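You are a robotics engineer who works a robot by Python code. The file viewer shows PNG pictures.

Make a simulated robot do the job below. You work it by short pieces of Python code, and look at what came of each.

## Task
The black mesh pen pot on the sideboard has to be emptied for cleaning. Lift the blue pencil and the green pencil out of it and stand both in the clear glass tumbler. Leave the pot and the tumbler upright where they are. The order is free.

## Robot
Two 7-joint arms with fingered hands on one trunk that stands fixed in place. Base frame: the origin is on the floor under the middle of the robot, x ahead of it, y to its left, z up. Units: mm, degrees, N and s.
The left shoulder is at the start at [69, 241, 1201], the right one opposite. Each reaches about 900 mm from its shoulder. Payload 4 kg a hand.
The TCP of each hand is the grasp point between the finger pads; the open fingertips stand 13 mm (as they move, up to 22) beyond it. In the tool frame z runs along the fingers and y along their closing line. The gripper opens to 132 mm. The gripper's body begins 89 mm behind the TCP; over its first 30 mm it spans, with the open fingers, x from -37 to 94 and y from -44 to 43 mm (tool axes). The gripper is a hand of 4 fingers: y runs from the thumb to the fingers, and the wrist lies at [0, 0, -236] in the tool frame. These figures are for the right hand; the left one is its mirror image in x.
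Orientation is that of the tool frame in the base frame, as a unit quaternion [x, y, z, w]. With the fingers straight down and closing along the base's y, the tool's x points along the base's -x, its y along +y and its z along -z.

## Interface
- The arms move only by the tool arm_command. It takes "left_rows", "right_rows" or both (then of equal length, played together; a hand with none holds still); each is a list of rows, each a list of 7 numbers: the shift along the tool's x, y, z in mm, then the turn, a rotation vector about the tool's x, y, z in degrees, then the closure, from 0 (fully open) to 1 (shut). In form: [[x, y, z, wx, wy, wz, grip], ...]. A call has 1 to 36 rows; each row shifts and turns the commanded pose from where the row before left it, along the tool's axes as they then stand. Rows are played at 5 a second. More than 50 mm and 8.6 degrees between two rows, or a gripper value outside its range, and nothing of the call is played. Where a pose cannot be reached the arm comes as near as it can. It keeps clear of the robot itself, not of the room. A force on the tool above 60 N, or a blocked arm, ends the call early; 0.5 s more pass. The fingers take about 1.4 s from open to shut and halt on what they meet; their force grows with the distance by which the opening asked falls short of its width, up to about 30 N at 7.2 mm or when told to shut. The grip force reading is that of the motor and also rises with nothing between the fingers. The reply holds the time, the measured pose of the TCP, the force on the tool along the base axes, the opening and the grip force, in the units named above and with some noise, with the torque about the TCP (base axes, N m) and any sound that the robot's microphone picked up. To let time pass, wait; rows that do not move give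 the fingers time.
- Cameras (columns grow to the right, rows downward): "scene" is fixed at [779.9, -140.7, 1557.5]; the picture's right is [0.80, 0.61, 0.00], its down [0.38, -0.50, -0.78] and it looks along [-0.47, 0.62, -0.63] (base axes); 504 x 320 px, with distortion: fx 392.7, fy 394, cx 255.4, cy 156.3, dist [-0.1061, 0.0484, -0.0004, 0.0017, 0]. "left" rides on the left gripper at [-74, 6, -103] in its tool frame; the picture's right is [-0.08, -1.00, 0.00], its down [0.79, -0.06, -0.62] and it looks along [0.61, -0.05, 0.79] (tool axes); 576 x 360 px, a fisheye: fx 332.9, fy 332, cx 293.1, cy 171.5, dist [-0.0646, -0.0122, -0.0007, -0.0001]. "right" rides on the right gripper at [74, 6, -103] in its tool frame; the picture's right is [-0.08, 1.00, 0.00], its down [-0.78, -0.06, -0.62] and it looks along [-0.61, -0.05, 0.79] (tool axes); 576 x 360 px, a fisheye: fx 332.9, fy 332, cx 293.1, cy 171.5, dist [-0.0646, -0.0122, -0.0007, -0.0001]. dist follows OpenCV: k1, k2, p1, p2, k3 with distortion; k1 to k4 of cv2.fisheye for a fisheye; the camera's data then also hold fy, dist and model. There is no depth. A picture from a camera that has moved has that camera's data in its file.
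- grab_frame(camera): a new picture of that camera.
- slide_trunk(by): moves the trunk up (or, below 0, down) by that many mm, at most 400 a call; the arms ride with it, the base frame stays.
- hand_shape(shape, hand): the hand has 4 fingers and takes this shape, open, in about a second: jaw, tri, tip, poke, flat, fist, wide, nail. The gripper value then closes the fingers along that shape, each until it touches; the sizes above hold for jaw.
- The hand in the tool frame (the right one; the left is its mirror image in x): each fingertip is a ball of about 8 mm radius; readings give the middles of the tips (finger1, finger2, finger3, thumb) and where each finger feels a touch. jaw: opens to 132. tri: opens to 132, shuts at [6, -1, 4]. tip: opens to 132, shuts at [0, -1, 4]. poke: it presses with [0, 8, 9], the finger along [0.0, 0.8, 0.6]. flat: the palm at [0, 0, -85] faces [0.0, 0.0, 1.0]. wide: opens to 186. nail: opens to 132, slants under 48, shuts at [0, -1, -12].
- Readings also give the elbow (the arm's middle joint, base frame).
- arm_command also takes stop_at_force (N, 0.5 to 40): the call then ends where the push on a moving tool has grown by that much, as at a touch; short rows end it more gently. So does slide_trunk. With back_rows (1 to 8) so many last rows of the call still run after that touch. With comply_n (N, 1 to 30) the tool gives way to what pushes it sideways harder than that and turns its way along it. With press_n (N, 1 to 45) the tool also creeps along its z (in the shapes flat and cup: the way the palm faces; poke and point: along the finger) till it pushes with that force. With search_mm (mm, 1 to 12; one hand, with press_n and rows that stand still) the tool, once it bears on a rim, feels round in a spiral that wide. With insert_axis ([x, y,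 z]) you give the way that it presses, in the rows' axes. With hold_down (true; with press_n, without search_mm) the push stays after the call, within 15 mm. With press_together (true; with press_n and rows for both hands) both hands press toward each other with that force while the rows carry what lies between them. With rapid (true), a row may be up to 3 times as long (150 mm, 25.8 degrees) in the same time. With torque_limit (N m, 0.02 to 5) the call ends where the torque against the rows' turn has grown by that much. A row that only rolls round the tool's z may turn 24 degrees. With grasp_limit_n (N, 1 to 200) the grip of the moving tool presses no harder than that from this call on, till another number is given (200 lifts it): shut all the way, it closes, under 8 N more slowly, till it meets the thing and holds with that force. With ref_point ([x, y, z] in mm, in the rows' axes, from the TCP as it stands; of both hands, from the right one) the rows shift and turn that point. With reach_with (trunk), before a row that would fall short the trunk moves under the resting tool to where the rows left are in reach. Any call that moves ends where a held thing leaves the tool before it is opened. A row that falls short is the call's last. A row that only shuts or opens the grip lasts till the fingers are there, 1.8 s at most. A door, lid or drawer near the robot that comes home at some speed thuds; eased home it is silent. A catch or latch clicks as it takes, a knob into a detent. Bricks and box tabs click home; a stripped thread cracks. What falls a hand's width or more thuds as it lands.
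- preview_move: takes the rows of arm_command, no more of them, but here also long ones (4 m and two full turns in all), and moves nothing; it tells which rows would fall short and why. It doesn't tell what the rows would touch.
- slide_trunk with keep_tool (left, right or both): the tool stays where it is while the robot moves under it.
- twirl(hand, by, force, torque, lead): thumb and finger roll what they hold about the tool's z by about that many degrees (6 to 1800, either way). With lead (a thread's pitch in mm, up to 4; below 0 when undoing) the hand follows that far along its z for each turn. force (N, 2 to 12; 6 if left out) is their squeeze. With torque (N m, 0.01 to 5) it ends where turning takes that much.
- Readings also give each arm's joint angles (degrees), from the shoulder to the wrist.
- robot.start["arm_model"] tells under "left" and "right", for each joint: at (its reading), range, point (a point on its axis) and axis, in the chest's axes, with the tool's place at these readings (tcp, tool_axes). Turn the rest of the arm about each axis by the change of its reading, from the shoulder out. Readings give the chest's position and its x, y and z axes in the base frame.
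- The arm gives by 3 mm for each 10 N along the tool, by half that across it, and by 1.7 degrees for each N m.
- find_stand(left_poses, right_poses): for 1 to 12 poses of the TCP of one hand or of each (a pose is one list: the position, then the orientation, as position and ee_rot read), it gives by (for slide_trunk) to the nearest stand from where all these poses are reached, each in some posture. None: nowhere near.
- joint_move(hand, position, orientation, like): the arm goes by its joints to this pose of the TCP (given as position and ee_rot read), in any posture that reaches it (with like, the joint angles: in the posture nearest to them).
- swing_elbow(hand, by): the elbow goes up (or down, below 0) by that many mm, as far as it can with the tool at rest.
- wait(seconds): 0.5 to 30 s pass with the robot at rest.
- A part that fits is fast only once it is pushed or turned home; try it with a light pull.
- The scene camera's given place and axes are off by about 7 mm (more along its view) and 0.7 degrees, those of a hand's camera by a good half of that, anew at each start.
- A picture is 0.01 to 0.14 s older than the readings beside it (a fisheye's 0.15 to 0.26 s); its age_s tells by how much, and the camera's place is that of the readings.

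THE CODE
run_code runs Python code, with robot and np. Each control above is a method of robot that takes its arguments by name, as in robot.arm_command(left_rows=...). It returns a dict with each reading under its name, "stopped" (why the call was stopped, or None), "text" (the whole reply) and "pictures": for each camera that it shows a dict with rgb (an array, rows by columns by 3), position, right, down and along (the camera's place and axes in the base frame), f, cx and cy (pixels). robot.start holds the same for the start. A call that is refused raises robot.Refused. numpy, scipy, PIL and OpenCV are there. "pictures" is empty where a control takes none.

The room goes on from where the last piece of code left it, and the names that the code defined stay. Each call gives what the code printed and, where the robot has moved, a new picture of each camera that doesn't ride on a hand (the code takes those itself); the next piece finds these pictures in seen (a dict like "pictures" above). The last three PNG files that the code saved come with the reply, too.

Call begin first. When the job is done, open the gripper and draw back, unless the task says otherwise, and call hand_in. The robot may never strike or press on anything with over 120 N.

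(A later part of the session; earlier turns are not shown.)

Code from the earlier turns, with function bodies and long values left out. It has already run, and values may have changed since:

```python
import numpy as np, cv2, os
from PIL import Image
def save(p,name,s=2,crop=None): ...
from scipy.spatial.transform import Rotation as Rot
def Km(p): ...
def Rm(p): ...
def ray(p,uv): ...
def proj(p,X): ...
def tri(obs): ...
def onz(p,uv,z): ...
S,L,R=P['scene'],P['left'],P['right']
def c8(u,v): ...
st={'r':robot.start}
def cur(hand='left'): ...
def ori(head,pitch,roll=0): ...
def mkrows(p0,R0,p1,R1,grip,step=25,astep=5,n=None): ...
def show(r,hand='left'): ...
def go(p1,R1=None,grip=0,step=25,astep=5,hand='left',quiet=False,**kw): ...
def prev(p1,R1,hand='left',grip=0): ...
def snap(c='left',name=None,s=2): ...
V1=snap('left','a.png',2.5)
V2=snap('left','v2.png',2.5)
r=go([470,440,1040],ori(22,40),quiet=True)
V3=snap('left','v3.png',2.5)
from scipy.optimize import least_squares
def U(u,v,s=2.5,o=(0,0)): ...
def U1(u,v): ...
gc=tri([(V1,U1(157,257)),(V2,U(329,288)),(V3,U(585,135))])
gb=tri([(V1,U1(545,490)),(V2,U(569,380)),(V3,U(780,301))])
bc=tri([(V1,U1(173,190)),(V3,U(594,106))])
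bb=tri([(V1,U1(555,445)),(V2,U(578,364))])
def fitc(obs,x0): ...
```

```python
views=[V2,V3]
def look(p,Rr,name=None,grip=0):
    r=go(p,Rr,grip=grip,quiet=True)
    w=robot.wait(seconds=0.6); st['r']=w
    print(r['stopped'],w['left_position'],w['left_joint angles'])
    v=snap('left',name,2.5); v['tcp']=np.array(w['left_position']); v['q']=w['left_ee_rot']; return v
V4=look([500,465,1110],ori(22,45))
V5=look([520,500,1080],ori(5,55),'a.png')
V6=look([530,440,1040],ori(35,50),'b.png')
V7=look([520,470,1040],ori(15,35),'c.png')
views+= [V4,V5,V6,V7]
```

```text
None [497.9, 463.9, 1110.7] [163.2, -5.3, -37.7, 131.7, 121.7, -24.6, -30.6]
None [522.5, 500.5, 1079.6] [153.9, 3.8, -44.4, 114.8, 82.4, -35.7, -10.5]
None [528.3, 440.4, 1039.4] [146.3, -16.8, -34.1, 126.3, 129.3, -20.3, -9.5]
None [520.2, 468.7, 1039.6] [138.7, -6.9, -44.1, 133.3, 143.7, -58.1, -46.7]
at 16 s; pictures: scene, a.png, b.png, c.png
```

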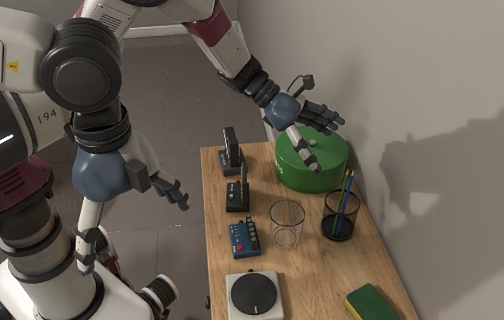

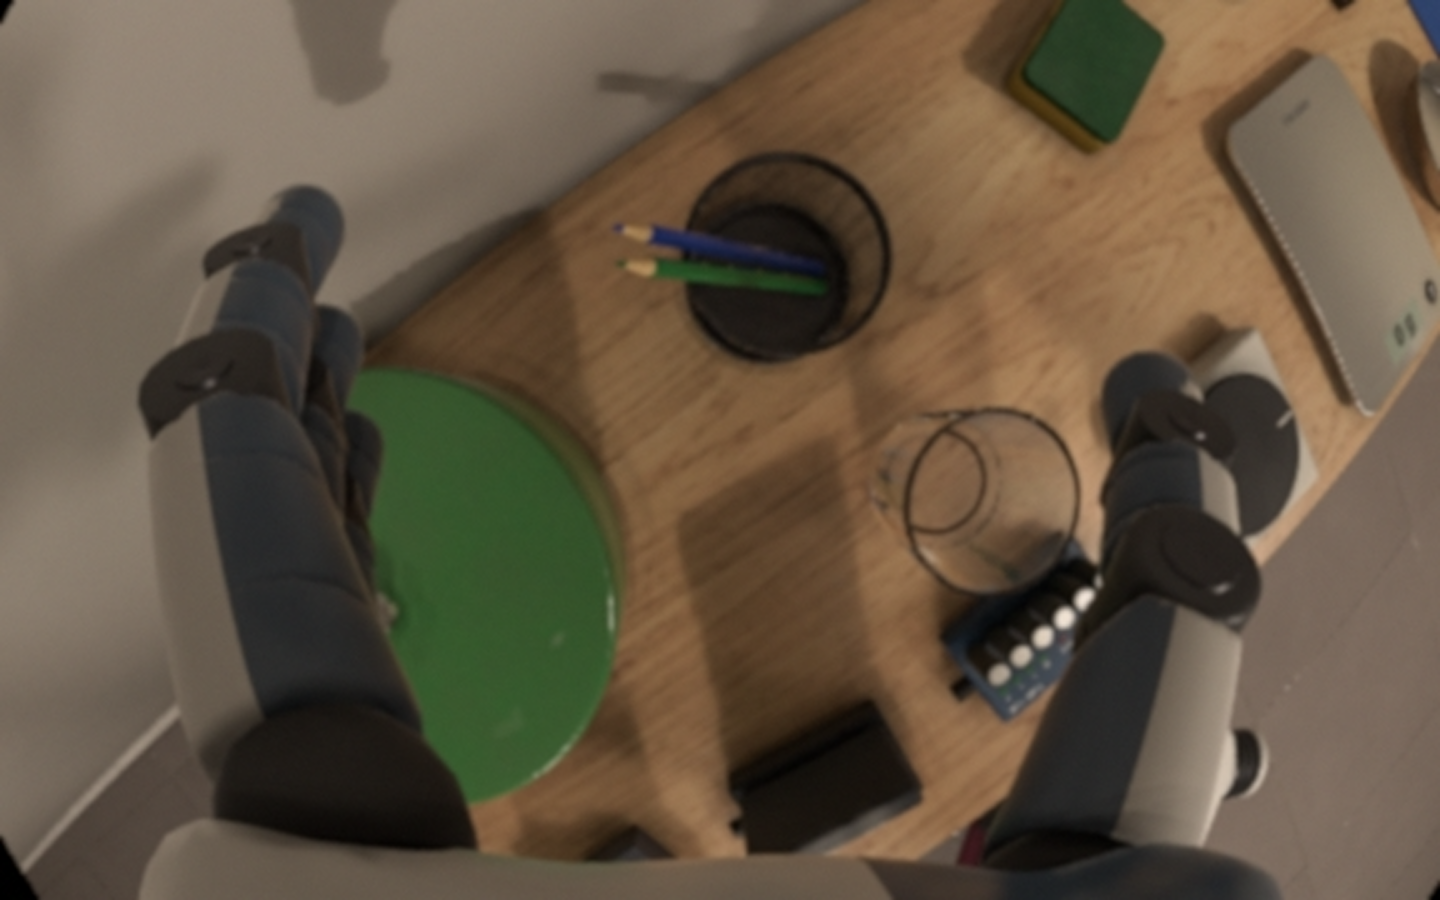

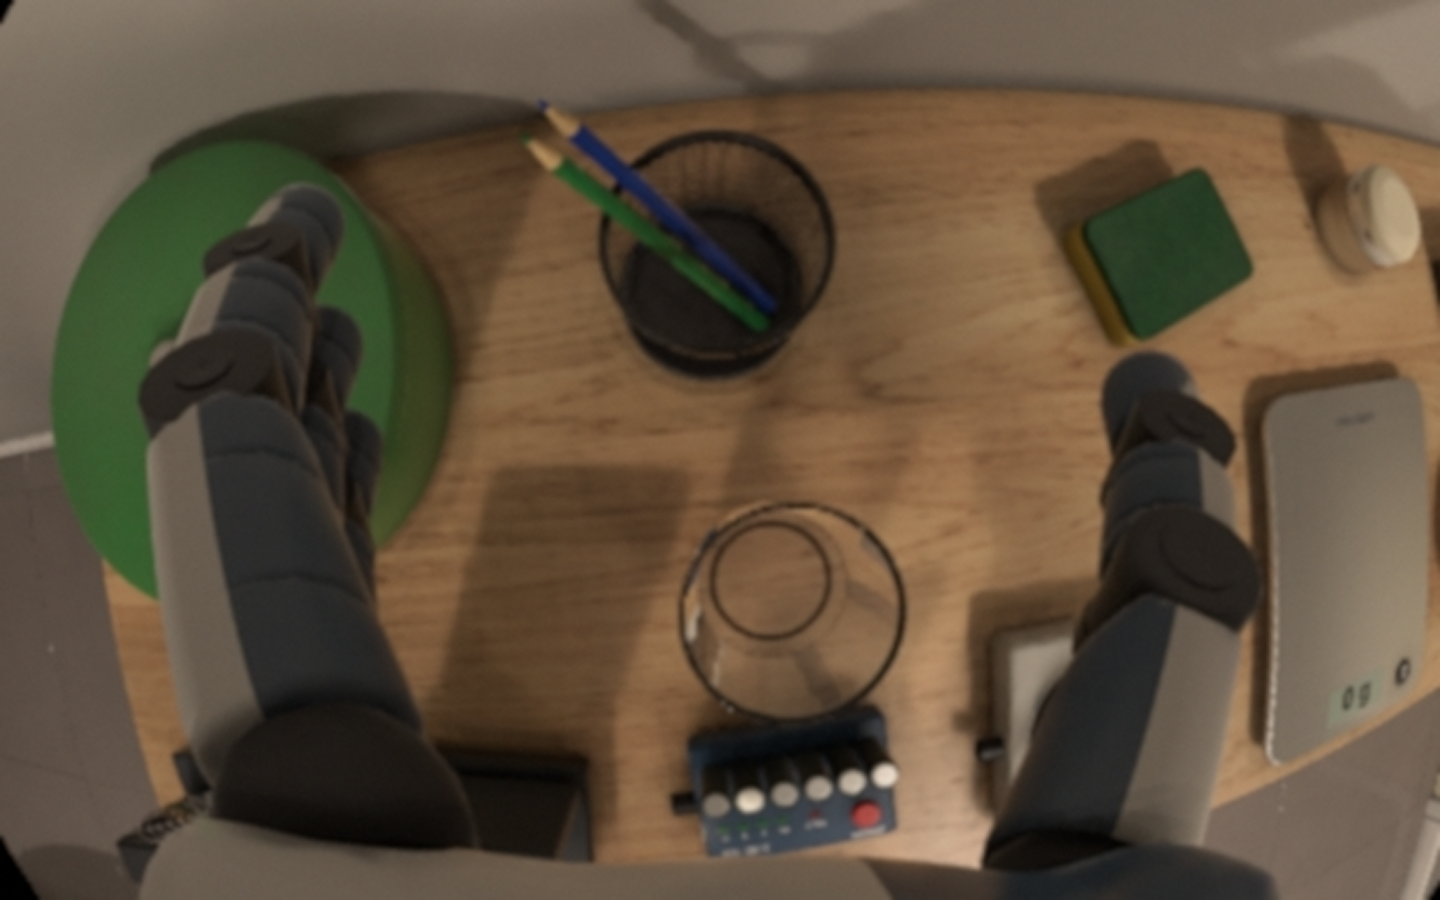

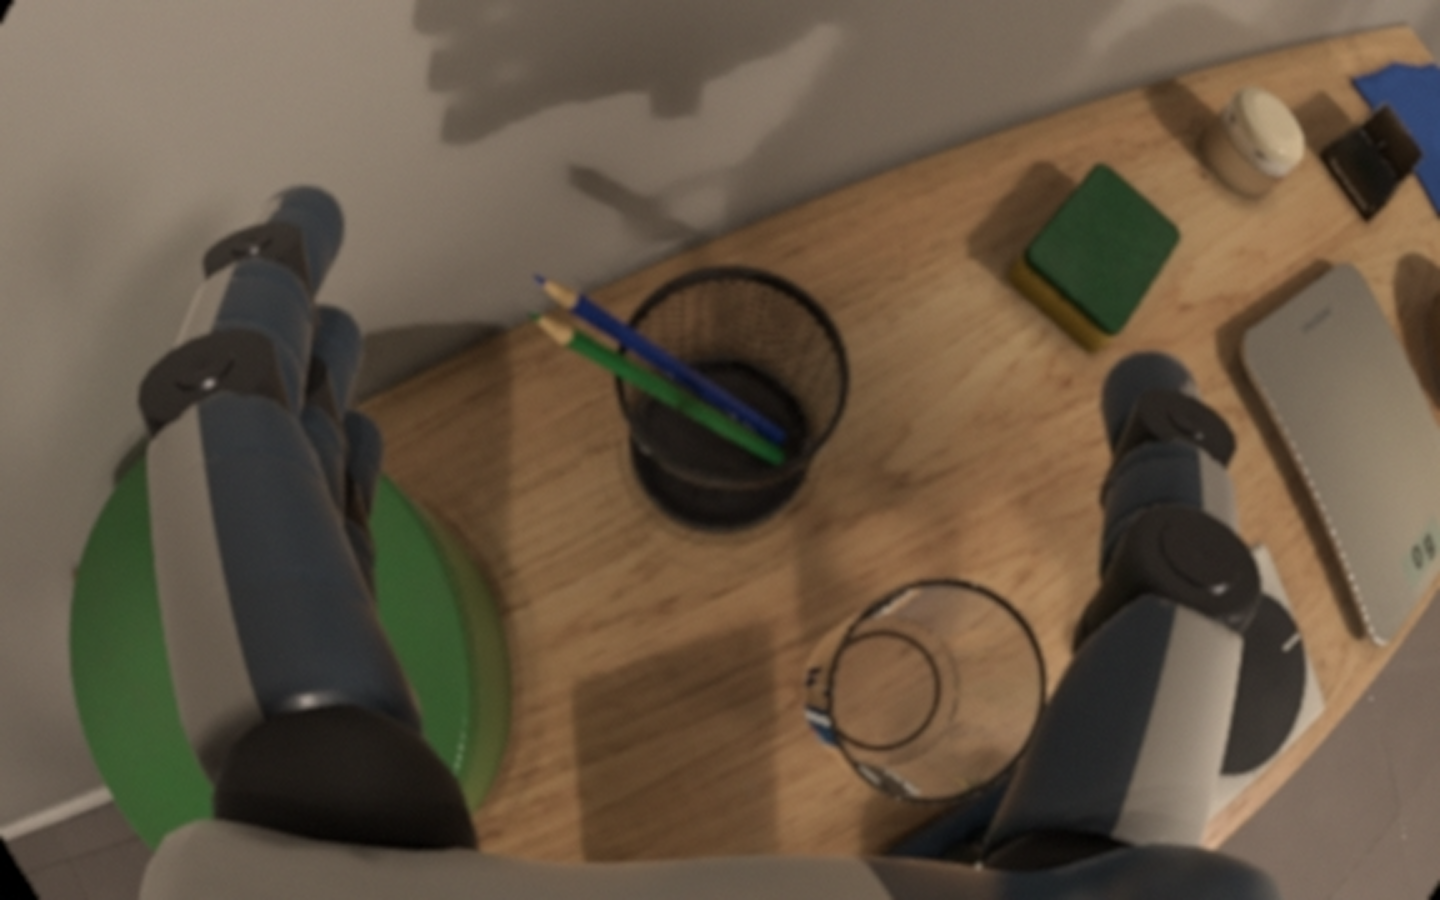

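```python
def off(p,x):
    q=dict(p); M=Rm(p); q['position']=p['position']+M@x[:3]
    M2=M@Rot.from_rotvec(np.radians(x[3:6])).as_matrix(); q['right'],q['down'],q['along']=M2.T; return q
VV={'2':V2,'3':V3,'5':V5,'6':V6,'7':V7,'S':S,'1':V1,'R':R}
U3=lambda u,v:U(u,v,8,(210,20)); U2=lambda u,v:U(u,v,8,(120,80))
pts={
'gc':{'1':U1(157,257),'2':U2(92,278),'3':U3(200,272),'5':U(656,268),'6':U(559,166),'7':U(571,337),'S':c8(735,160)},
'gt':{'1':U1(85,211),'3':U3(88,175),'5':U(617,263),'6':U(525,138),'7':U(533,316)},
'gb':{'1':U1(545,490),'2':U2(862,575),'3':U3(812,812),'5':U(823,288),'6':U(765,326),'7':U(783,459),'S':c8(622,640)},
'bc':{'1':U1(173,190),'3':U3(230,183),'5':U(652,235),'6':U(577,131),'7':U(578,304),'S':c8(778,168)},
'bt':{'1':U1(100,137),'3':U3(115,82),'5':U(613,228),'6':U(539,101),'7':U(535,277)},
'bb':{'1':U1(555,445),'2':U2(885,513),'5':U(826,270),'6':U(773,307),'7':U(786,439),'S':c8(655,645)},
'red':{'1':U(972,735),'2':U(767,801),'3':U(1008,743),'6':U(866,814),'S':U(718,742,3)},
'dial':{'2':U(1063,654),'3':U(1267,567),'5':U(1285,419),'7':U(1291,642),'S':U(767,930,3),'R':U(804,153,2)},
'tf':{'1':U1(678,986),'2':U(628,603),'3':U(848,538),'5':U(936,481),'6':U(771,580),'7':U(883,689),'S':c8(240,662),'R':U(266,224,6,(466,0))},
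'tr':{'1':U1(767,1004),'2':U(615,619),'3':U(896,517),'5':U(993,501),'6':U(793,612),'7':U(938,690),'S':c8(259,463),'R':U(446,337,6,(466,0))},
'pr':{'1':U1(457,344),'2':U2(587,381),'3':U3(674,478),'5':U(787,254),'6':U(717,245),'7':U(732,379),'S':c8(700,378)},
'sp':{'1':U(1112,141),'2':U(964,126),'3':U(1122,86),'6':U(1198,171),'7':U(1102,166)},
'zero':{'1':U(1360,544),'2':U(1286,590),'3':U(1412,521),'5':U(1404,330),'6':U(1355,696),'7':U(1423,551),'R':U(595,257,2)},
}
names=list(pts); lv=['1','2','3','5','6','7']
X0=np.array([tri([(VV[k],uv) for k,uv in pts[n].items() if k in lv])[0] for n in names])
def cams(x):
    C={}
    for i,k in enumerate(lv): C[k]=off(off(VV[k],x[:6]),x[18+6*i:24+6*i])
    C['S']=off(S,x[6:12]);C['R']=off(R,x[12:18]);return C
NP=18+6*len(lv)
def res(x):
    C=cams(x);X=x[NP:].reshape(-1,3);e=[]
    for j,n in enumerate(names):
        for k,uv in pts[n].items(): e+=list((proj(C[k],X[j])[0]-uv)/(0.6 if n not in('tr','pr','sp','zero') else 1.0))
    e+=list(x[:6]/np.array([3,3,3,.35,.35,.35]))+list(x[6:12]/np.array([6,6,10,.6,.6,.6]))+list(x[12:18]/np.array([3,3,3,.4,.4,.4]))
    for i,k in enumerate(lv): e+=list(x[18+6*i:24+6*i]/np.array([.7,.7,.7,.1,.1,.1])/(4 if k=='1' else 1))
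    return np.array(e)
s=least_squares(res,np.r_[np.zeros(NP),X0.ravel()],loss='soft_l1')
np.set_printoptions(suppress=True,linewidth=150)
print('left',s.x[:6].round(2),'\nS',s.x[6:12].round(2),'\nR',s.x[12:18].round(2)); print(s.x[18:NP].reshape(-1,6).round(2))
XX=dict(zip(names,s.x[NP:].reshape(-1,3)));C=cams(s.x)
for j,n in enumerate(names): print(n,X0[j],XX[n].round(1),{k:round(float(np.linalg.norm(proj(C[k],XX[n])[0]-uv)),1) for k,uv in pts[n].items()})
print(np.linalg.norm(XX['gt']-XX['gb']),np.linalg.norm(XX['bt']-XX['bb']))
LO=s.x[:6].copy();SO=s.x[6:12].copy();RO=s.x[12:18].copy()
```

```text
left [-1.42  2.5  -5.21  0.03  0.01  0.09] 
S [ 5.39  5.37  2.56 -0.95  0.52  0.28] 
R [ 0.13 -0.22  2.71 -0.08 -0.42  0.09]
[[ 0.92 -0.84  2.82 -0.66 -0.25 -0.15]
 [-0.05 -0.16 -0.44  0.01  0.01 -0.05]
 [-0.22  0.87  0.45 -0.05 -0.02  0.03]
 [-0.02  0.03 -0.4   0.03  0.06 -0.03]
 [-0.33 -0.01 -0.11  0.01 -0.03 -0.01]
 [ 0.6  -0.27  0.19  0.03  0.01  0.1 ]]
gc [558.8 526.1 931.1] [555.8 527.1 932.7] {'1': 0.4, '2': 0.0, '3': 0.2, '5': 1.0, '6': 0.2, '7': 0.9, 'S': 0.4}
gt [556.8 536.5 945.9] [554.4 538.  944.9] {'1': 0.2, '3': 1.3, '5': 0.4, '6': 0.8, '7': 0.2}
gb [580.1 451.2 804.3] [577.2 451.3 803.6] {'1': 0.5, '2': 0.6, '3': 0.5, '5': 0.4, '6': 0.8, '7': 0.4, 'S': 0.2}
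bc [569.7 528.7 933. ] [567.2 529.9 932.7] {'1': 0.3, '3': 0.2, '5': 0.4, '6': 1.2, '7': 0.2, 'S': 0.1}
bt [567.8 539.8 947.9] [565.4 541.1 948. ] {'1': 0.3, '3': 0.2, '5': 0.2, '6': 0.2, '7': 0.3}
bb [589.2 452.5 807.2] [586.4 452.7 806.6] {'1': 1.0, '2': 0.4, '5': 0.8, '6': 0.4, '7': 0.7, 'S': 0.5}
red [436.2 278.  827.7] [430.7 275.9 826.6] {'1': 0.1, '2': 0.2, '3': 0.3, '6': 0.3, 'S': 0.3}
dial [557.7 178.2 841.2] [555.7 171.1 836.7] {'2': 1.6, '3': 0.7, '5': 0.2, '7': 0.1, 'S': 0.2, 'R': 0.4}
tf [493.8 378.  801.7] [489.7 377.5 802.1] {'1': 0.1, '2': 0.2, '3': 0.4, '5': 0.3, '6': 0.1, '7': 0.6, 'S': 0.3, 'R': 0.2}
tr [494.7 377.8 883.7] [490.5 378.  887.7] {'1': 0.4, '2': 1.4, '3': 0.2, '5': 0.3, '6': 0.3, '7': 0.3, 'S': 1.1, 'R': 0.9}
pr [578.8 478.8 886.1] [575.3 479.1 888.9] {'1': 0.2, '2': 0.8, '3': 0.5, '5': 0.6, '6': 0.3, '7': 0.7, 'S': 1.2}
sp [794.4 325.8 824.9] [790.3 325.4 827.9] {'1': 0.6, '2': 0.2, '3': 0.1, '6': 0.7, '7': 0.2}
zero [646.8  24.7 816.4] [644.2  19.6 815.9] {'1': 0.3, '2': 0.2, '3': 0.2, '5': 0.7, '6': 0.3, '7': 0.4, 'R': 0.2}
167.27290858657707 168.06790209629753
at 16 s; pictures: none, as the robot has not moved
```

```python
for k,uvs in [('6',[(600,110),(900,89),(1200,110)]),('5',[(400,335),(600,170),(850,10)]),('7',[(400,385),(800,200),(1100,105)])]:
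    for uv in uvs:
        q=onz(C[k],U(*uv),797); print(k,q,round(q[0]+q[1],1))
print('tin knob',tri([(C['2'],U(93,512)),(C['S'],U(937,428,3))]))
print('tin top',fitc([(C['5'],[U(*a) for a in [(400,370),(520,420),(600,520),(615,620),(570,745),(480,800)]]),
 (C['6'],[U(*a) for a in [(53,380),(100,220),(240,142),(390,300),(385,450),(110,560)]]),
 (C['S'],[U(*a,3) for a in [(827,445),(935,376),(1044,450),(940,511)]])],[420,620,900,100]))
print('pot rim',fitc([(C['3'],[U3(*a) for a in [(670,188),(1005,480),(337,470),(690,772)]]),
 (C['2'],[U2(*a) for a in [(610,75),(287,400),(885,350),(570,688)]]),
 (C['5'],[U(*a) for a in [(785,155),(887,250),(688,250),(790,353)]]),
 (C['6'],[U(*a) for a in [(717,135),(831,240),(603,240),(717,355)]]),
 (C['7'],[U(*a) for a in [(732,272),(845,375),(618,375),(732,485)]])],[575,479,889,40]))
r=robot.hand_shape(shape='tip',hand='left'); st['r']=r; show(r)
p,Rr=cur()
for g in [0.6,0.75,0.85,1.0]:
    r=robot.arm_command(left_rows=[[0,0,0,0,0,0,g]]*2); st['r']=r
    print(g,r['left_finger_gap'],r['left_fingertips'])
    if g in(0.75,1.0):
        robot.wait(seconds=0.5); T=snap('left',f'g{g}.png',2)
save(snap('scene'),'s.png',6,(230,60,400,260))
```

```text
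6 [615.1 581.4 797. ] 1196.5
6 [721.1 474.1 797. ] 1195.2
6 [854.3 333.7 797. ] 1188.0
5 [523.  665.2 797. ] 1188.2
5 [621.9 572.9 797. ] 1194.8
5 [739.5 456.4 797. ] 1195.9
7 [554.8 639.1 797. ] 1193.9
7 [717.5 481.6 797. ] 1199.1
7 [874.2 316.1 797. ] 1190.3
tin knob (array([401.5, 639.8, 883.8]), [0.4, 0.4])
tin top (array([408.7, 624.1, 885.7,  99.6]), np.float64(1.78))
pot rim (array([575.7, 479.3, 892.6,  39.9]), np.float64(0.47))
stopped None t 16.4
  position [520.3, 468.7, 1039.6]
  ee_rot [-0.116, 0.879, 0.062, 0.457]
  wrist_force [-0.6, -0.9, 0.3]
  finger_gap 131.6
  finger_force 0.1
  fingertips [[-23.3, 99.9, -9.2], [-0.5, 74.1, 4.2], [23.2, 99.8, -10.0], [0.4, -75.7, 4.2]]
  joint angles [138.7, -6.9, -44.1, 133.3, 143.7, -58.1, -46.7]
  elbow [325.2, 221.0, 1425.9]
0.6 52.7 [[-23.2, 104.2, -13.3], [-0.2, 33.5, 5.6], [21.9, 103.3, -12.9], [-0.9, -36.5, 4.0]]
0.75 33.2 [[-23.3, 103.4, -11.7], [0.8, 23.9, 5.1], [22.4, 103.3, -11.8], [0.0, -25.6, 3.8]]
0.85 19.6 [[-23.5, 101.6, -10.2], [0.0, 17.8, 5.6], [22.7, 101.5, -10.5], [-0.5, -18.6, 2.1]]
1.0 0.1 [[-23.6, 92.8, -3.9], [0.2, 4.2, 4.8], [23.0, 92.6, -4.3], [-0.2, -6.3, 2.0]]
at 24 s; pictures: scene, g0.75.png, g1.0.png, s.png
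```

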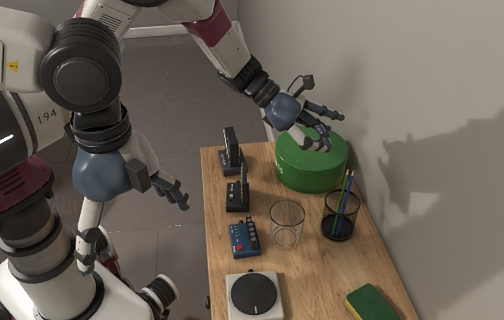

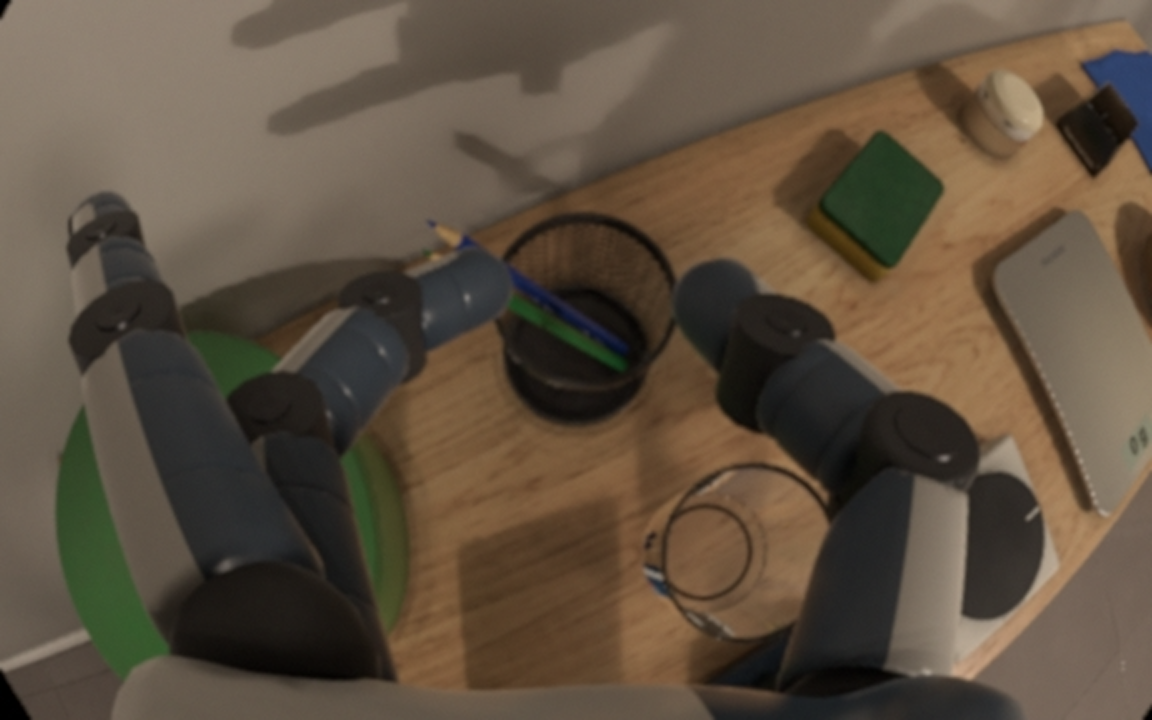

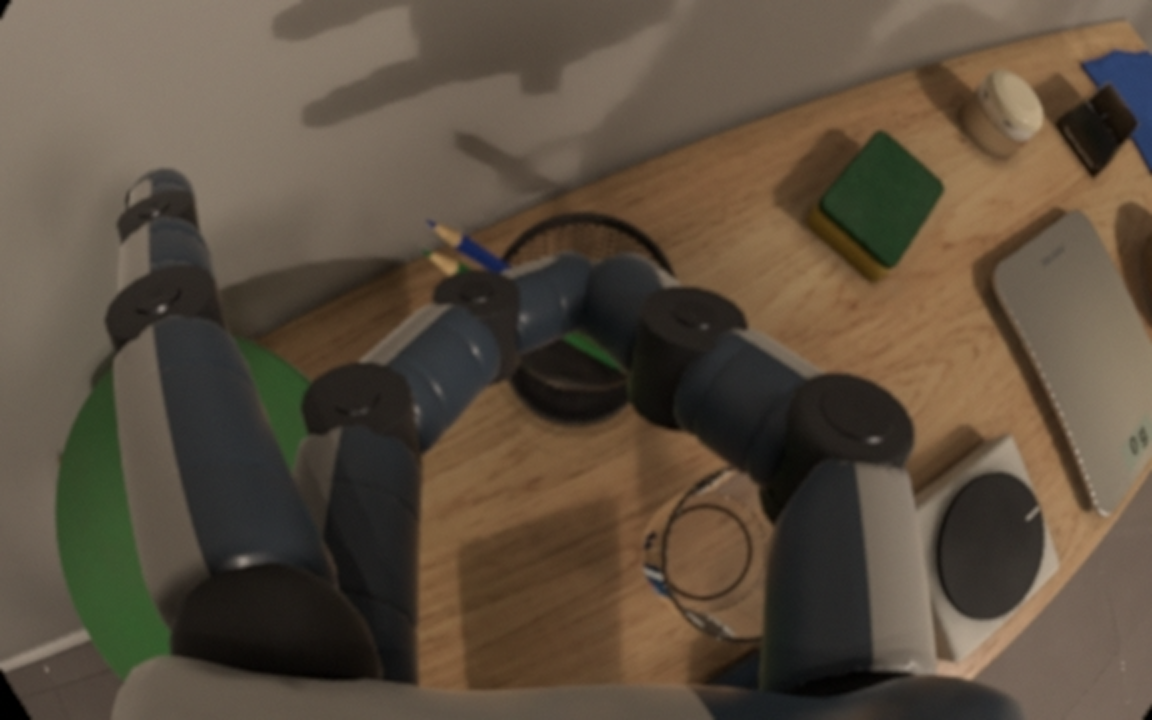

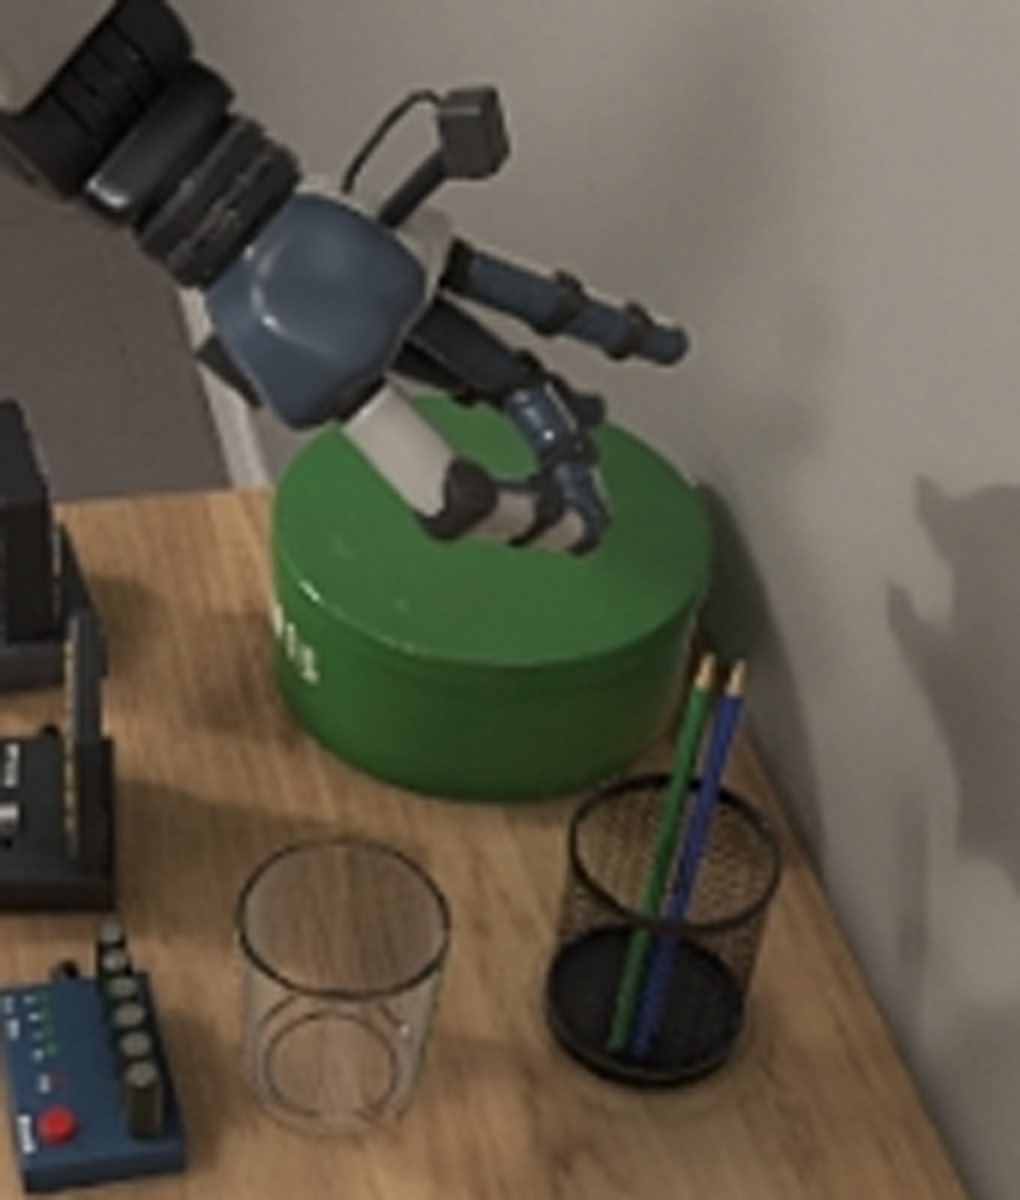

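```python
r=robot.hand_shape(shape='jaw',hand='left'); st['r']=r
r=robot.arm_command(left_rows=[[0,0,0,0,0,0,0.78]]*3); st['r']=r; show(r)
def snapc(wait=0.5):
    if wait: st['r']=robot.wait(seconds=wait)
    r=robot.grab_frame(camera='left'); v=off(r['pictures']['left'],LO)
    rr=r if 'left_position' in r else st['r']
    v['tcp']=np.array(rr['left_position']); v['R']=Rot.from_quat(rr['left_ee_rot']); v['tips']=np.array(rr['left_fingertips']); return v
def draw(v,name,s=4,crop=(170,60,420,260),lines=[],tips=True,pts=[]):
    im=cv2.resize(v['rgb'][crop[1]:crop[3],crop[0]:crop[2]],None,fx=s,fy=s,interpolation=cv2.INTER_CUBIC).copy()
    f=lambda X:((proj(v,X)-crop[:2]+.5)*s-.5)
    if tips:
        for t in v['tips']:
            X=v['tcp']+v['R'].apply(t); d=X-v['position']; d/=np.linalg.norm(d); e1=np.cross(d,[1,0,0.3]);e1/=np.linalg.norm(e1);e2=np.cross(d,e1)
            c=[X+8*(np.cos(a)*e1+np.sin(a)*e2) for a in np.linspace(0,6.283,30)]
            cv2.polylines(im,[f(c).astype(np.int32)],True,(255,255,0),1)
    for a,b in lines:
        cv2.polylines(im,[f(np.linspace(a,b,20)).astype(np.int32)],False,(255,0,0),1)
    for q in pts: cv2.circle(im,tuple(map(int,f(q)[0])),4,(255,0,255),1)
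    Image.fromarray(im).save(name)
v=snapc(); draw(v,'a.png',lines=[(XX['gb'],XX['gt']),(XX['bb'],XX['bt'])])
unit=lambda a:np.array(a,float)/np.linalg.norm(a)
aG=unit(XX['gc']-XX['gb']); j=XX['bc']-XX['gc']; j=unit(j-aG*(j@aG)); print(aG,j)
def gori(a,j,phi):
    j=unit(j-a*(j@a)); p=np.radians(phi); z=np.cos(p)*j-np.sin(p)*a; y=np.cross(a,j); return Rot.from_matrix(np.array([np.cross(y,z),y,z]).T)
RG=gori(aG,j,50); G=XX['gc']-12*aG; PIN=np.array([0,-1,4.5]); TG=G-RG.apply(PIN)
print(RG.as_matrix().T.round(2),G,TG)
for n,t in dict(cam=(-74,6,-103),wrist=(0,0,-236),idx=(-23,23,5),ring=(23,23,5),ringshut=(23,8,5),ringknuck=(23,70,-30),body=(37,44,-89)).items():
    q=TG+RG.apply(t); print(n,q.round(0),'wall',round((1195-q[0]-q[1])/1.414),'tin r',round(np.hypot(q[0]-405,q[1]-630)),'rim',round(np.hypot(np.hypot(q[0]-575.7,q[1]-479.3)-40,q[2]-892.6),1))
prev(TG-RG.apply([0,0,60]),RG,grip=.78); prev(TG,RG,grip=.78)
```

```text
stopped None t 27.6
  position [520.2, 468.7, 1039.6]
  ee_rot [-0.116, 0.879, 0.062, 0.457]
  wrist_force [-0.1, -0.4, -0.6]
  finger_gap 29.5
  finger_force 0.0
  fingertips [[-22.8, 21.9, 5.6], [-0.4, 20.9, 4.2], [22.6, 22.6, 5.0], [-0.3, -23.6, 3.5]]
  joint angles [138.7, -6.9, -44.1, 133.3, 143.7, -58.1, -46.7]
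  elbow [325.2, 221.0, 1425.9]
 * left_mean force [-0.17, 0.17, -0.03]
 * right_mean force [-0.01, 0.16, 0.02]
 * left joints allow a turn about the tool's z of [40.0, -270.0]
[-0.14173024  0.5008752   0.85383638] [0.9691619  0.24586195 0.0166465 ]
[[-0.65 -0.51 -0.56]
 [-0.2   0.83 -0.52]
 [ 0.73 -0.23 -0.64]] [557.46629639 521.04429171 922.45401875] [553.97279218 522.88960714 924.82893755]
cam [ 526.  589. 1030.] wall 57 tin r 127 rim 158.8
wrist [ 381.  576. 1077.] wall 168 tin r 59 rim 255.5
idx [568. 553. 923.] wall 53 tin r 180 rim 45.1
ring [538. 529. 897.] wall 90 tin r 167 rim 22.8
ringshut [541. 517. 905.] wall 97 tin r 177 rim 16.2
ringknuck [503. 576. 895.] wall 82 tin r 112 rim 81.1
body [456. 561. 938.] wall 126 tin r 86 rim 114.4
every row is in reach
left fingertips at the last pose, as now bent (base frame): [[524.0, 566.0, 962.0], [509.0, 554.0, 949.0], [494.0, 542.0, 936.0], [517.0, 516.0, 975.0]]
every row is in reach
left fingertips at the last pose, as now bent (base frame): [[568.0, 552.0, 924.0], [553.0, 540.0, 911.0], [538.0, 529.0, 898.0], [561.0, 503.0, 936.0]]
at 28 s; pictures: scene, a.png
```

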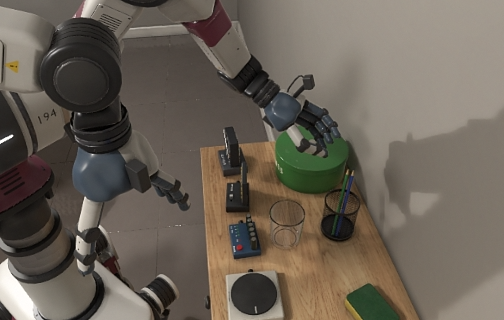

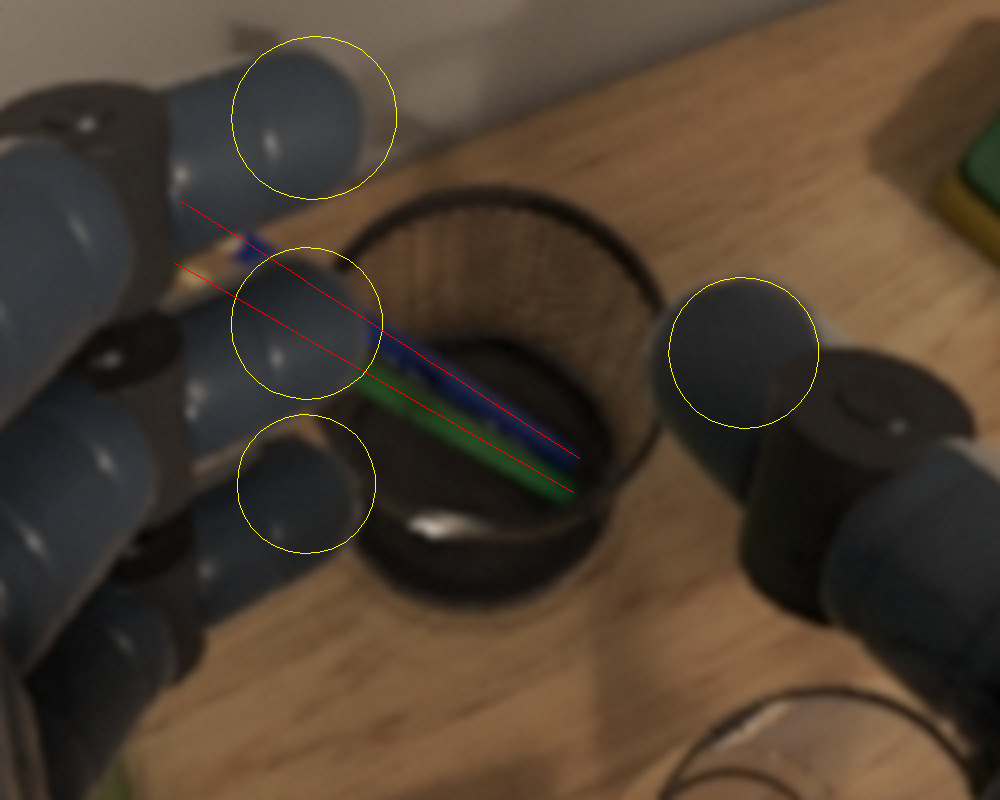

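```python
def intool(v,uv,x):
    o,d=ray(v,uv); o=v['R'].inv().apply(o-v['tcp']); d=v['R'].inv().apply(d); return (o+d*(x-o[0])/d[0]).round(1)
save(v,'a.png',2.5)
print('DIP idx',intool(v,U(85,122,4,(170,60)),-32))
print('tin top',fitc([(C['5'],[U(*a) for a in [(400,372),(520,420),(600,520),(615,620),(570,745),(480,800)]]),
 (C['2'],[U(*a) for a in [(12,500),(130,318),(150,714),(40,640)]]),
 (C['7'],[U(*a) for a in [(71,640),(462,680),(150,840)]]),
 (C['6'],[U(*a) for a in [(53,380),(240,142),(392,320),(110,560)]]),
 (C['S'],[U(*a,6,(230,60)) for a in [(272,520),(712,530),(500,664),(600,415),(330,615)]])],[420,620,880,100]))
im=cv2.resize(C['5']['rgb'],None,fx=2.5,fy=2.5,interpolation=cv2.INTER_CUBIC).copy()
```

```text
DIP idx [-32.   38.  -16.9]
tin top (array([407.3, 625.5, 883.3, 100.3]), np.float64(1.36))
at 28 s; pictures: a.png
```

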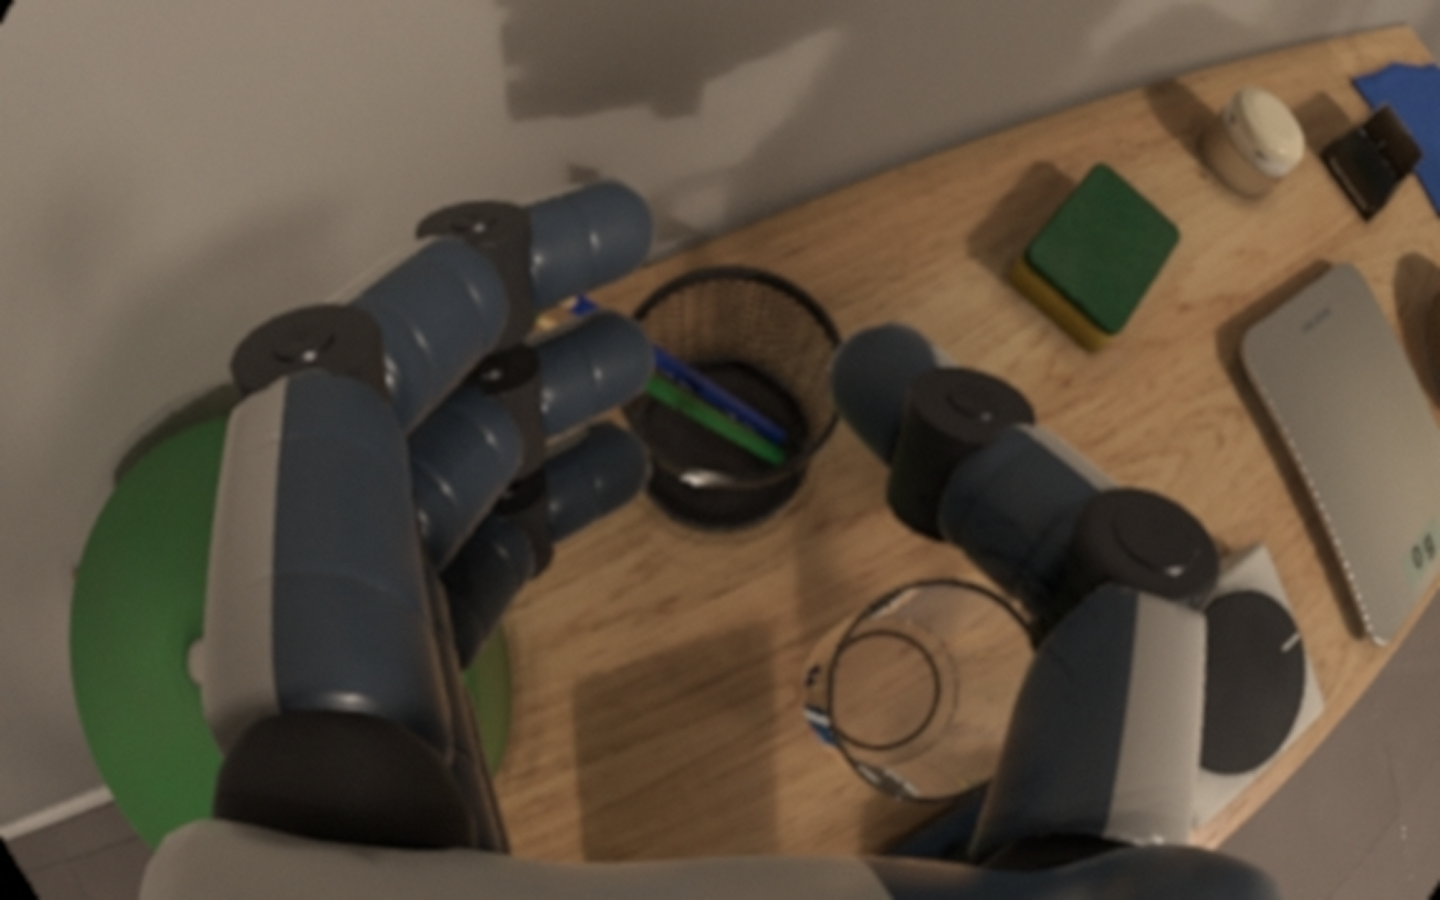

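```python
print('PIP idx',intool(v,U(303,342),-33))
r=go(TG-RG.apply([0,0,90]),RG,grip=.78,step=15,astep=4)
r=go(TG-RG.apply([0,0,45]),RG,grip=.78,step=10,stop_at_force=5)
W1=snapc(); draw(W1,'a.png',lines=[(XX['gb'],XX['gt']),(XX['bb'],XX['bt'])],pts=[G]); save(W1,'b.png',2)
save(snap('scene'),'s.png',6,(230,90,400,260))
```

```text
PIP idx [-33.   49.2 -47.1]
stopped None t 30.2
  position [489.5, 543.7, 983.0]
  ee_rot [-0.201, 0.883, -0.215, 0.365]
  wrist_force [-0.2, 0.2, 0.2]
  finger_gap 30.2
  finger_force 0.1
  fingertips [[-22.8, 21.9, 5.6], [0.3, 23.5, 5.0], [22.6, 22.6, 5.0], [-0.3, -23.6, 3.5]]
  joint angles [138.5, 26.5, -50.1, 107.7, 96.3, -64.8, -13.7]
  elbow [299.2, 415.8, 1393.3]
 * left joints allow a turn about the tool's z of [160.0, -180.0]
stopped None t 32.4
  position [520.2, 533.8, 952.6]
  ee_rot [-0.202, 0.883, -0.209, 0.367]
  wrist_force [-0.1, -0.4, -0.2]
  finger_gap 30.2
  finger_force 0.0
  fingertips [[-22.8, 21.9, 5.6], [0.3, 23.5, 5.0], [22.6, 22.6, 5.0], [-0.3, -23.6, 3.5]]
  joint angles [134.0, 27.2, -43.4, 104.5, 100.9, -60.7, -14.8]
  elbow [308.3, 416.8, 1372.7]
 * left joints allow a turn about the tool's z of [190.0, -180.0]
at 33 s; pictures: scene, a.png, b.png, s.png
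```

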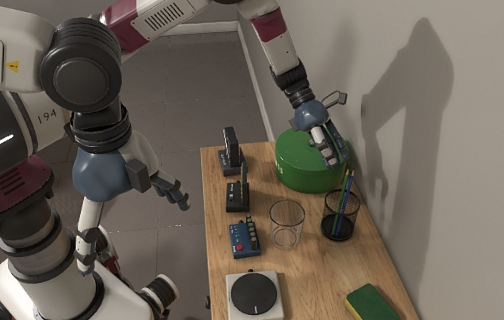

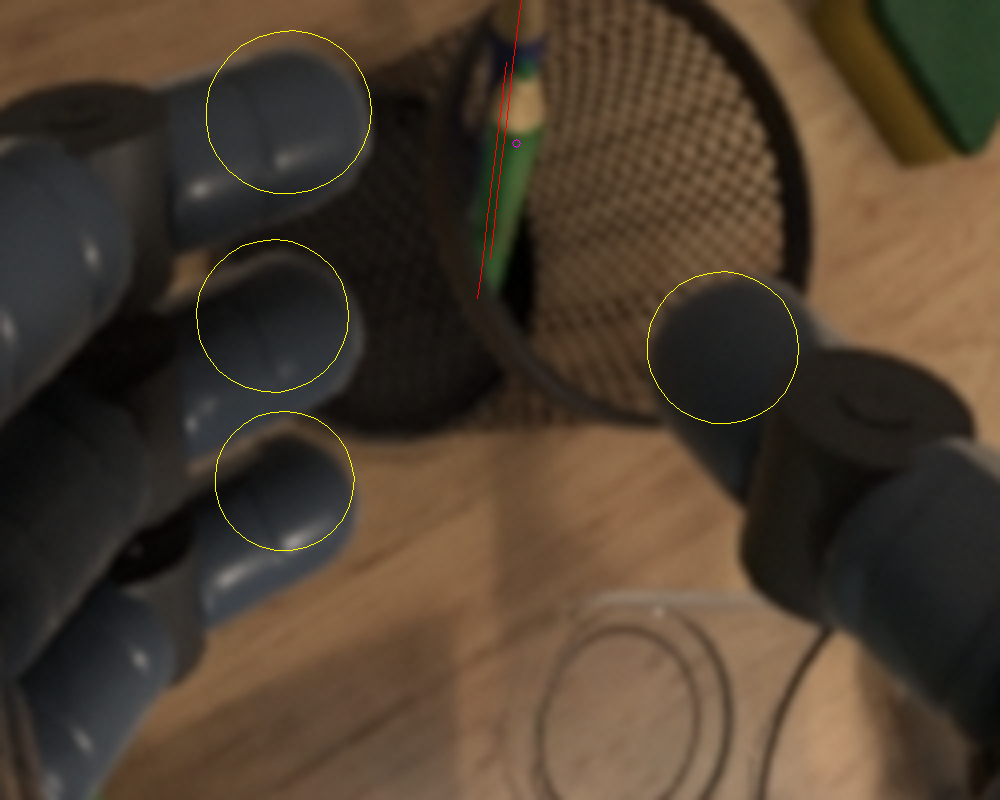

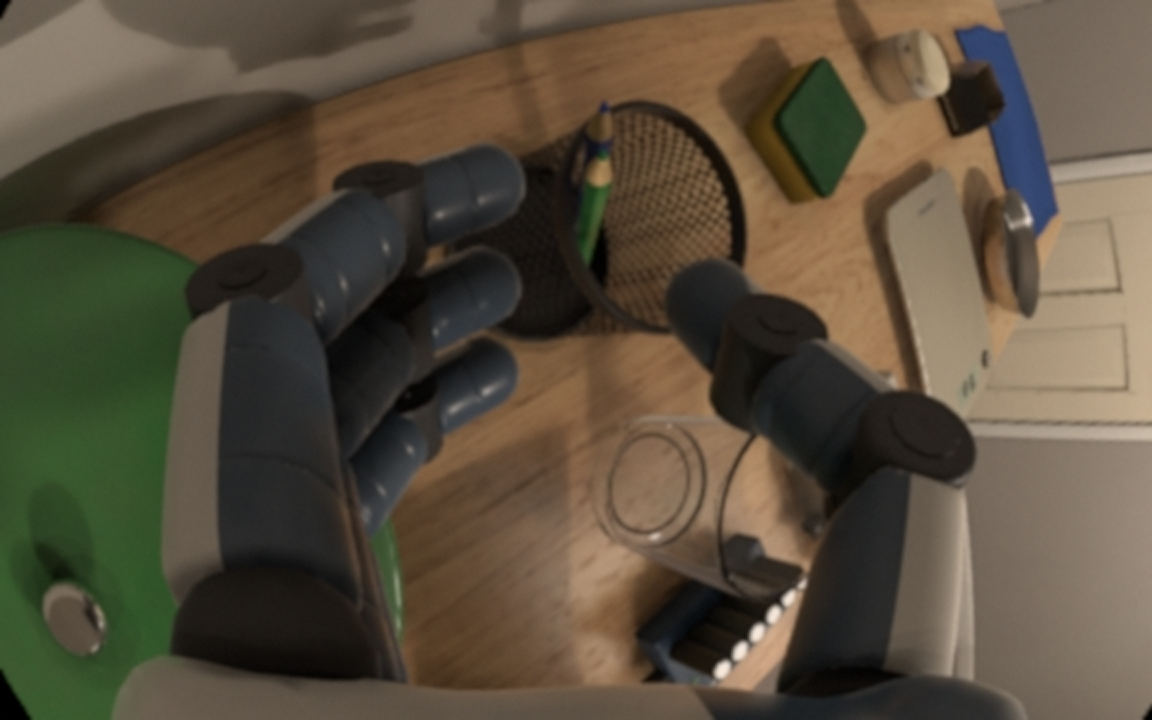

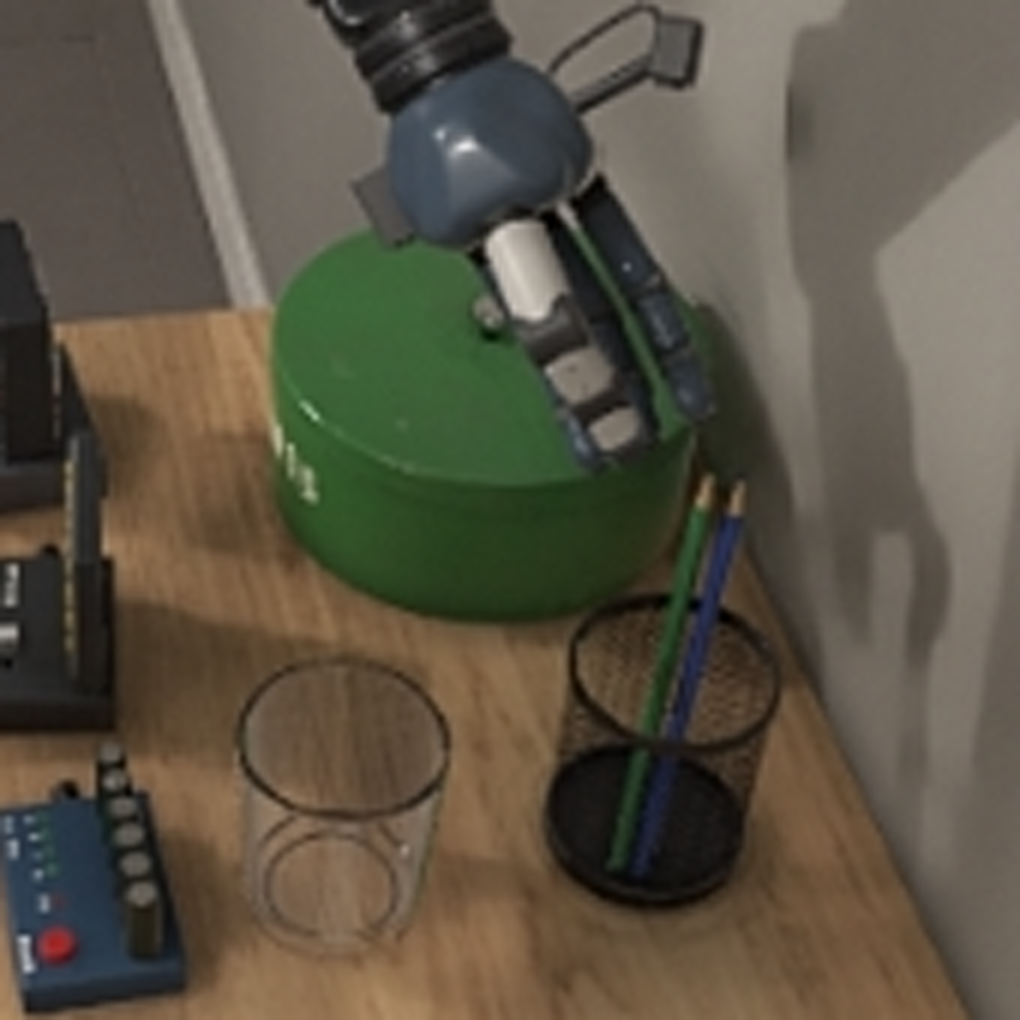

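```python
r=go(TG-RG.apply([0,0,18]),RG,grip=.78,step=6,stop_at_force=4)
W2=snapc(); draw(W2,'a.png',lines=[(XX['gb'],XX['gt']),(XX['bb'],XX['bt'])],pts=[G,XX['gc'],XX['gt'],XX['bt']],crop=(220,60,370,210),s=6)
draw(W1,'b.png',pts=[G,XX['gc'],XX['gt'],XX['bt']],crop=(220,30,370,180),s=6)
save(snap('scene'),'s.png',8,(290,130,390,250))
```

```text
stopped None t 34.4
  position [541.0, 525.7, 937.9]
  ee_rot [-0.198, 0.884, -0.212, 0.367]
  wrist_force [-0.2, 0.0, 0.0]
  finger_gap 30.2
  finger_force 0.1
  fingertips [[-22.8, 21.9, 5.6], [0.3, 23.5, 5.0], [22.6, 22.6, 5.0], [-0.3, -23.6, 3.5]]
  joint angles [130.4, 26.8, -40.1, 101.5, 102.8, -59.6, -14.1]
  elbow [321.0, 416.2, 1358.5]
 * left joints allow a turn about the tool's z of [200.0, -180.0]
at 35 s; pictures: scene, a.png, b.png, s.png
```

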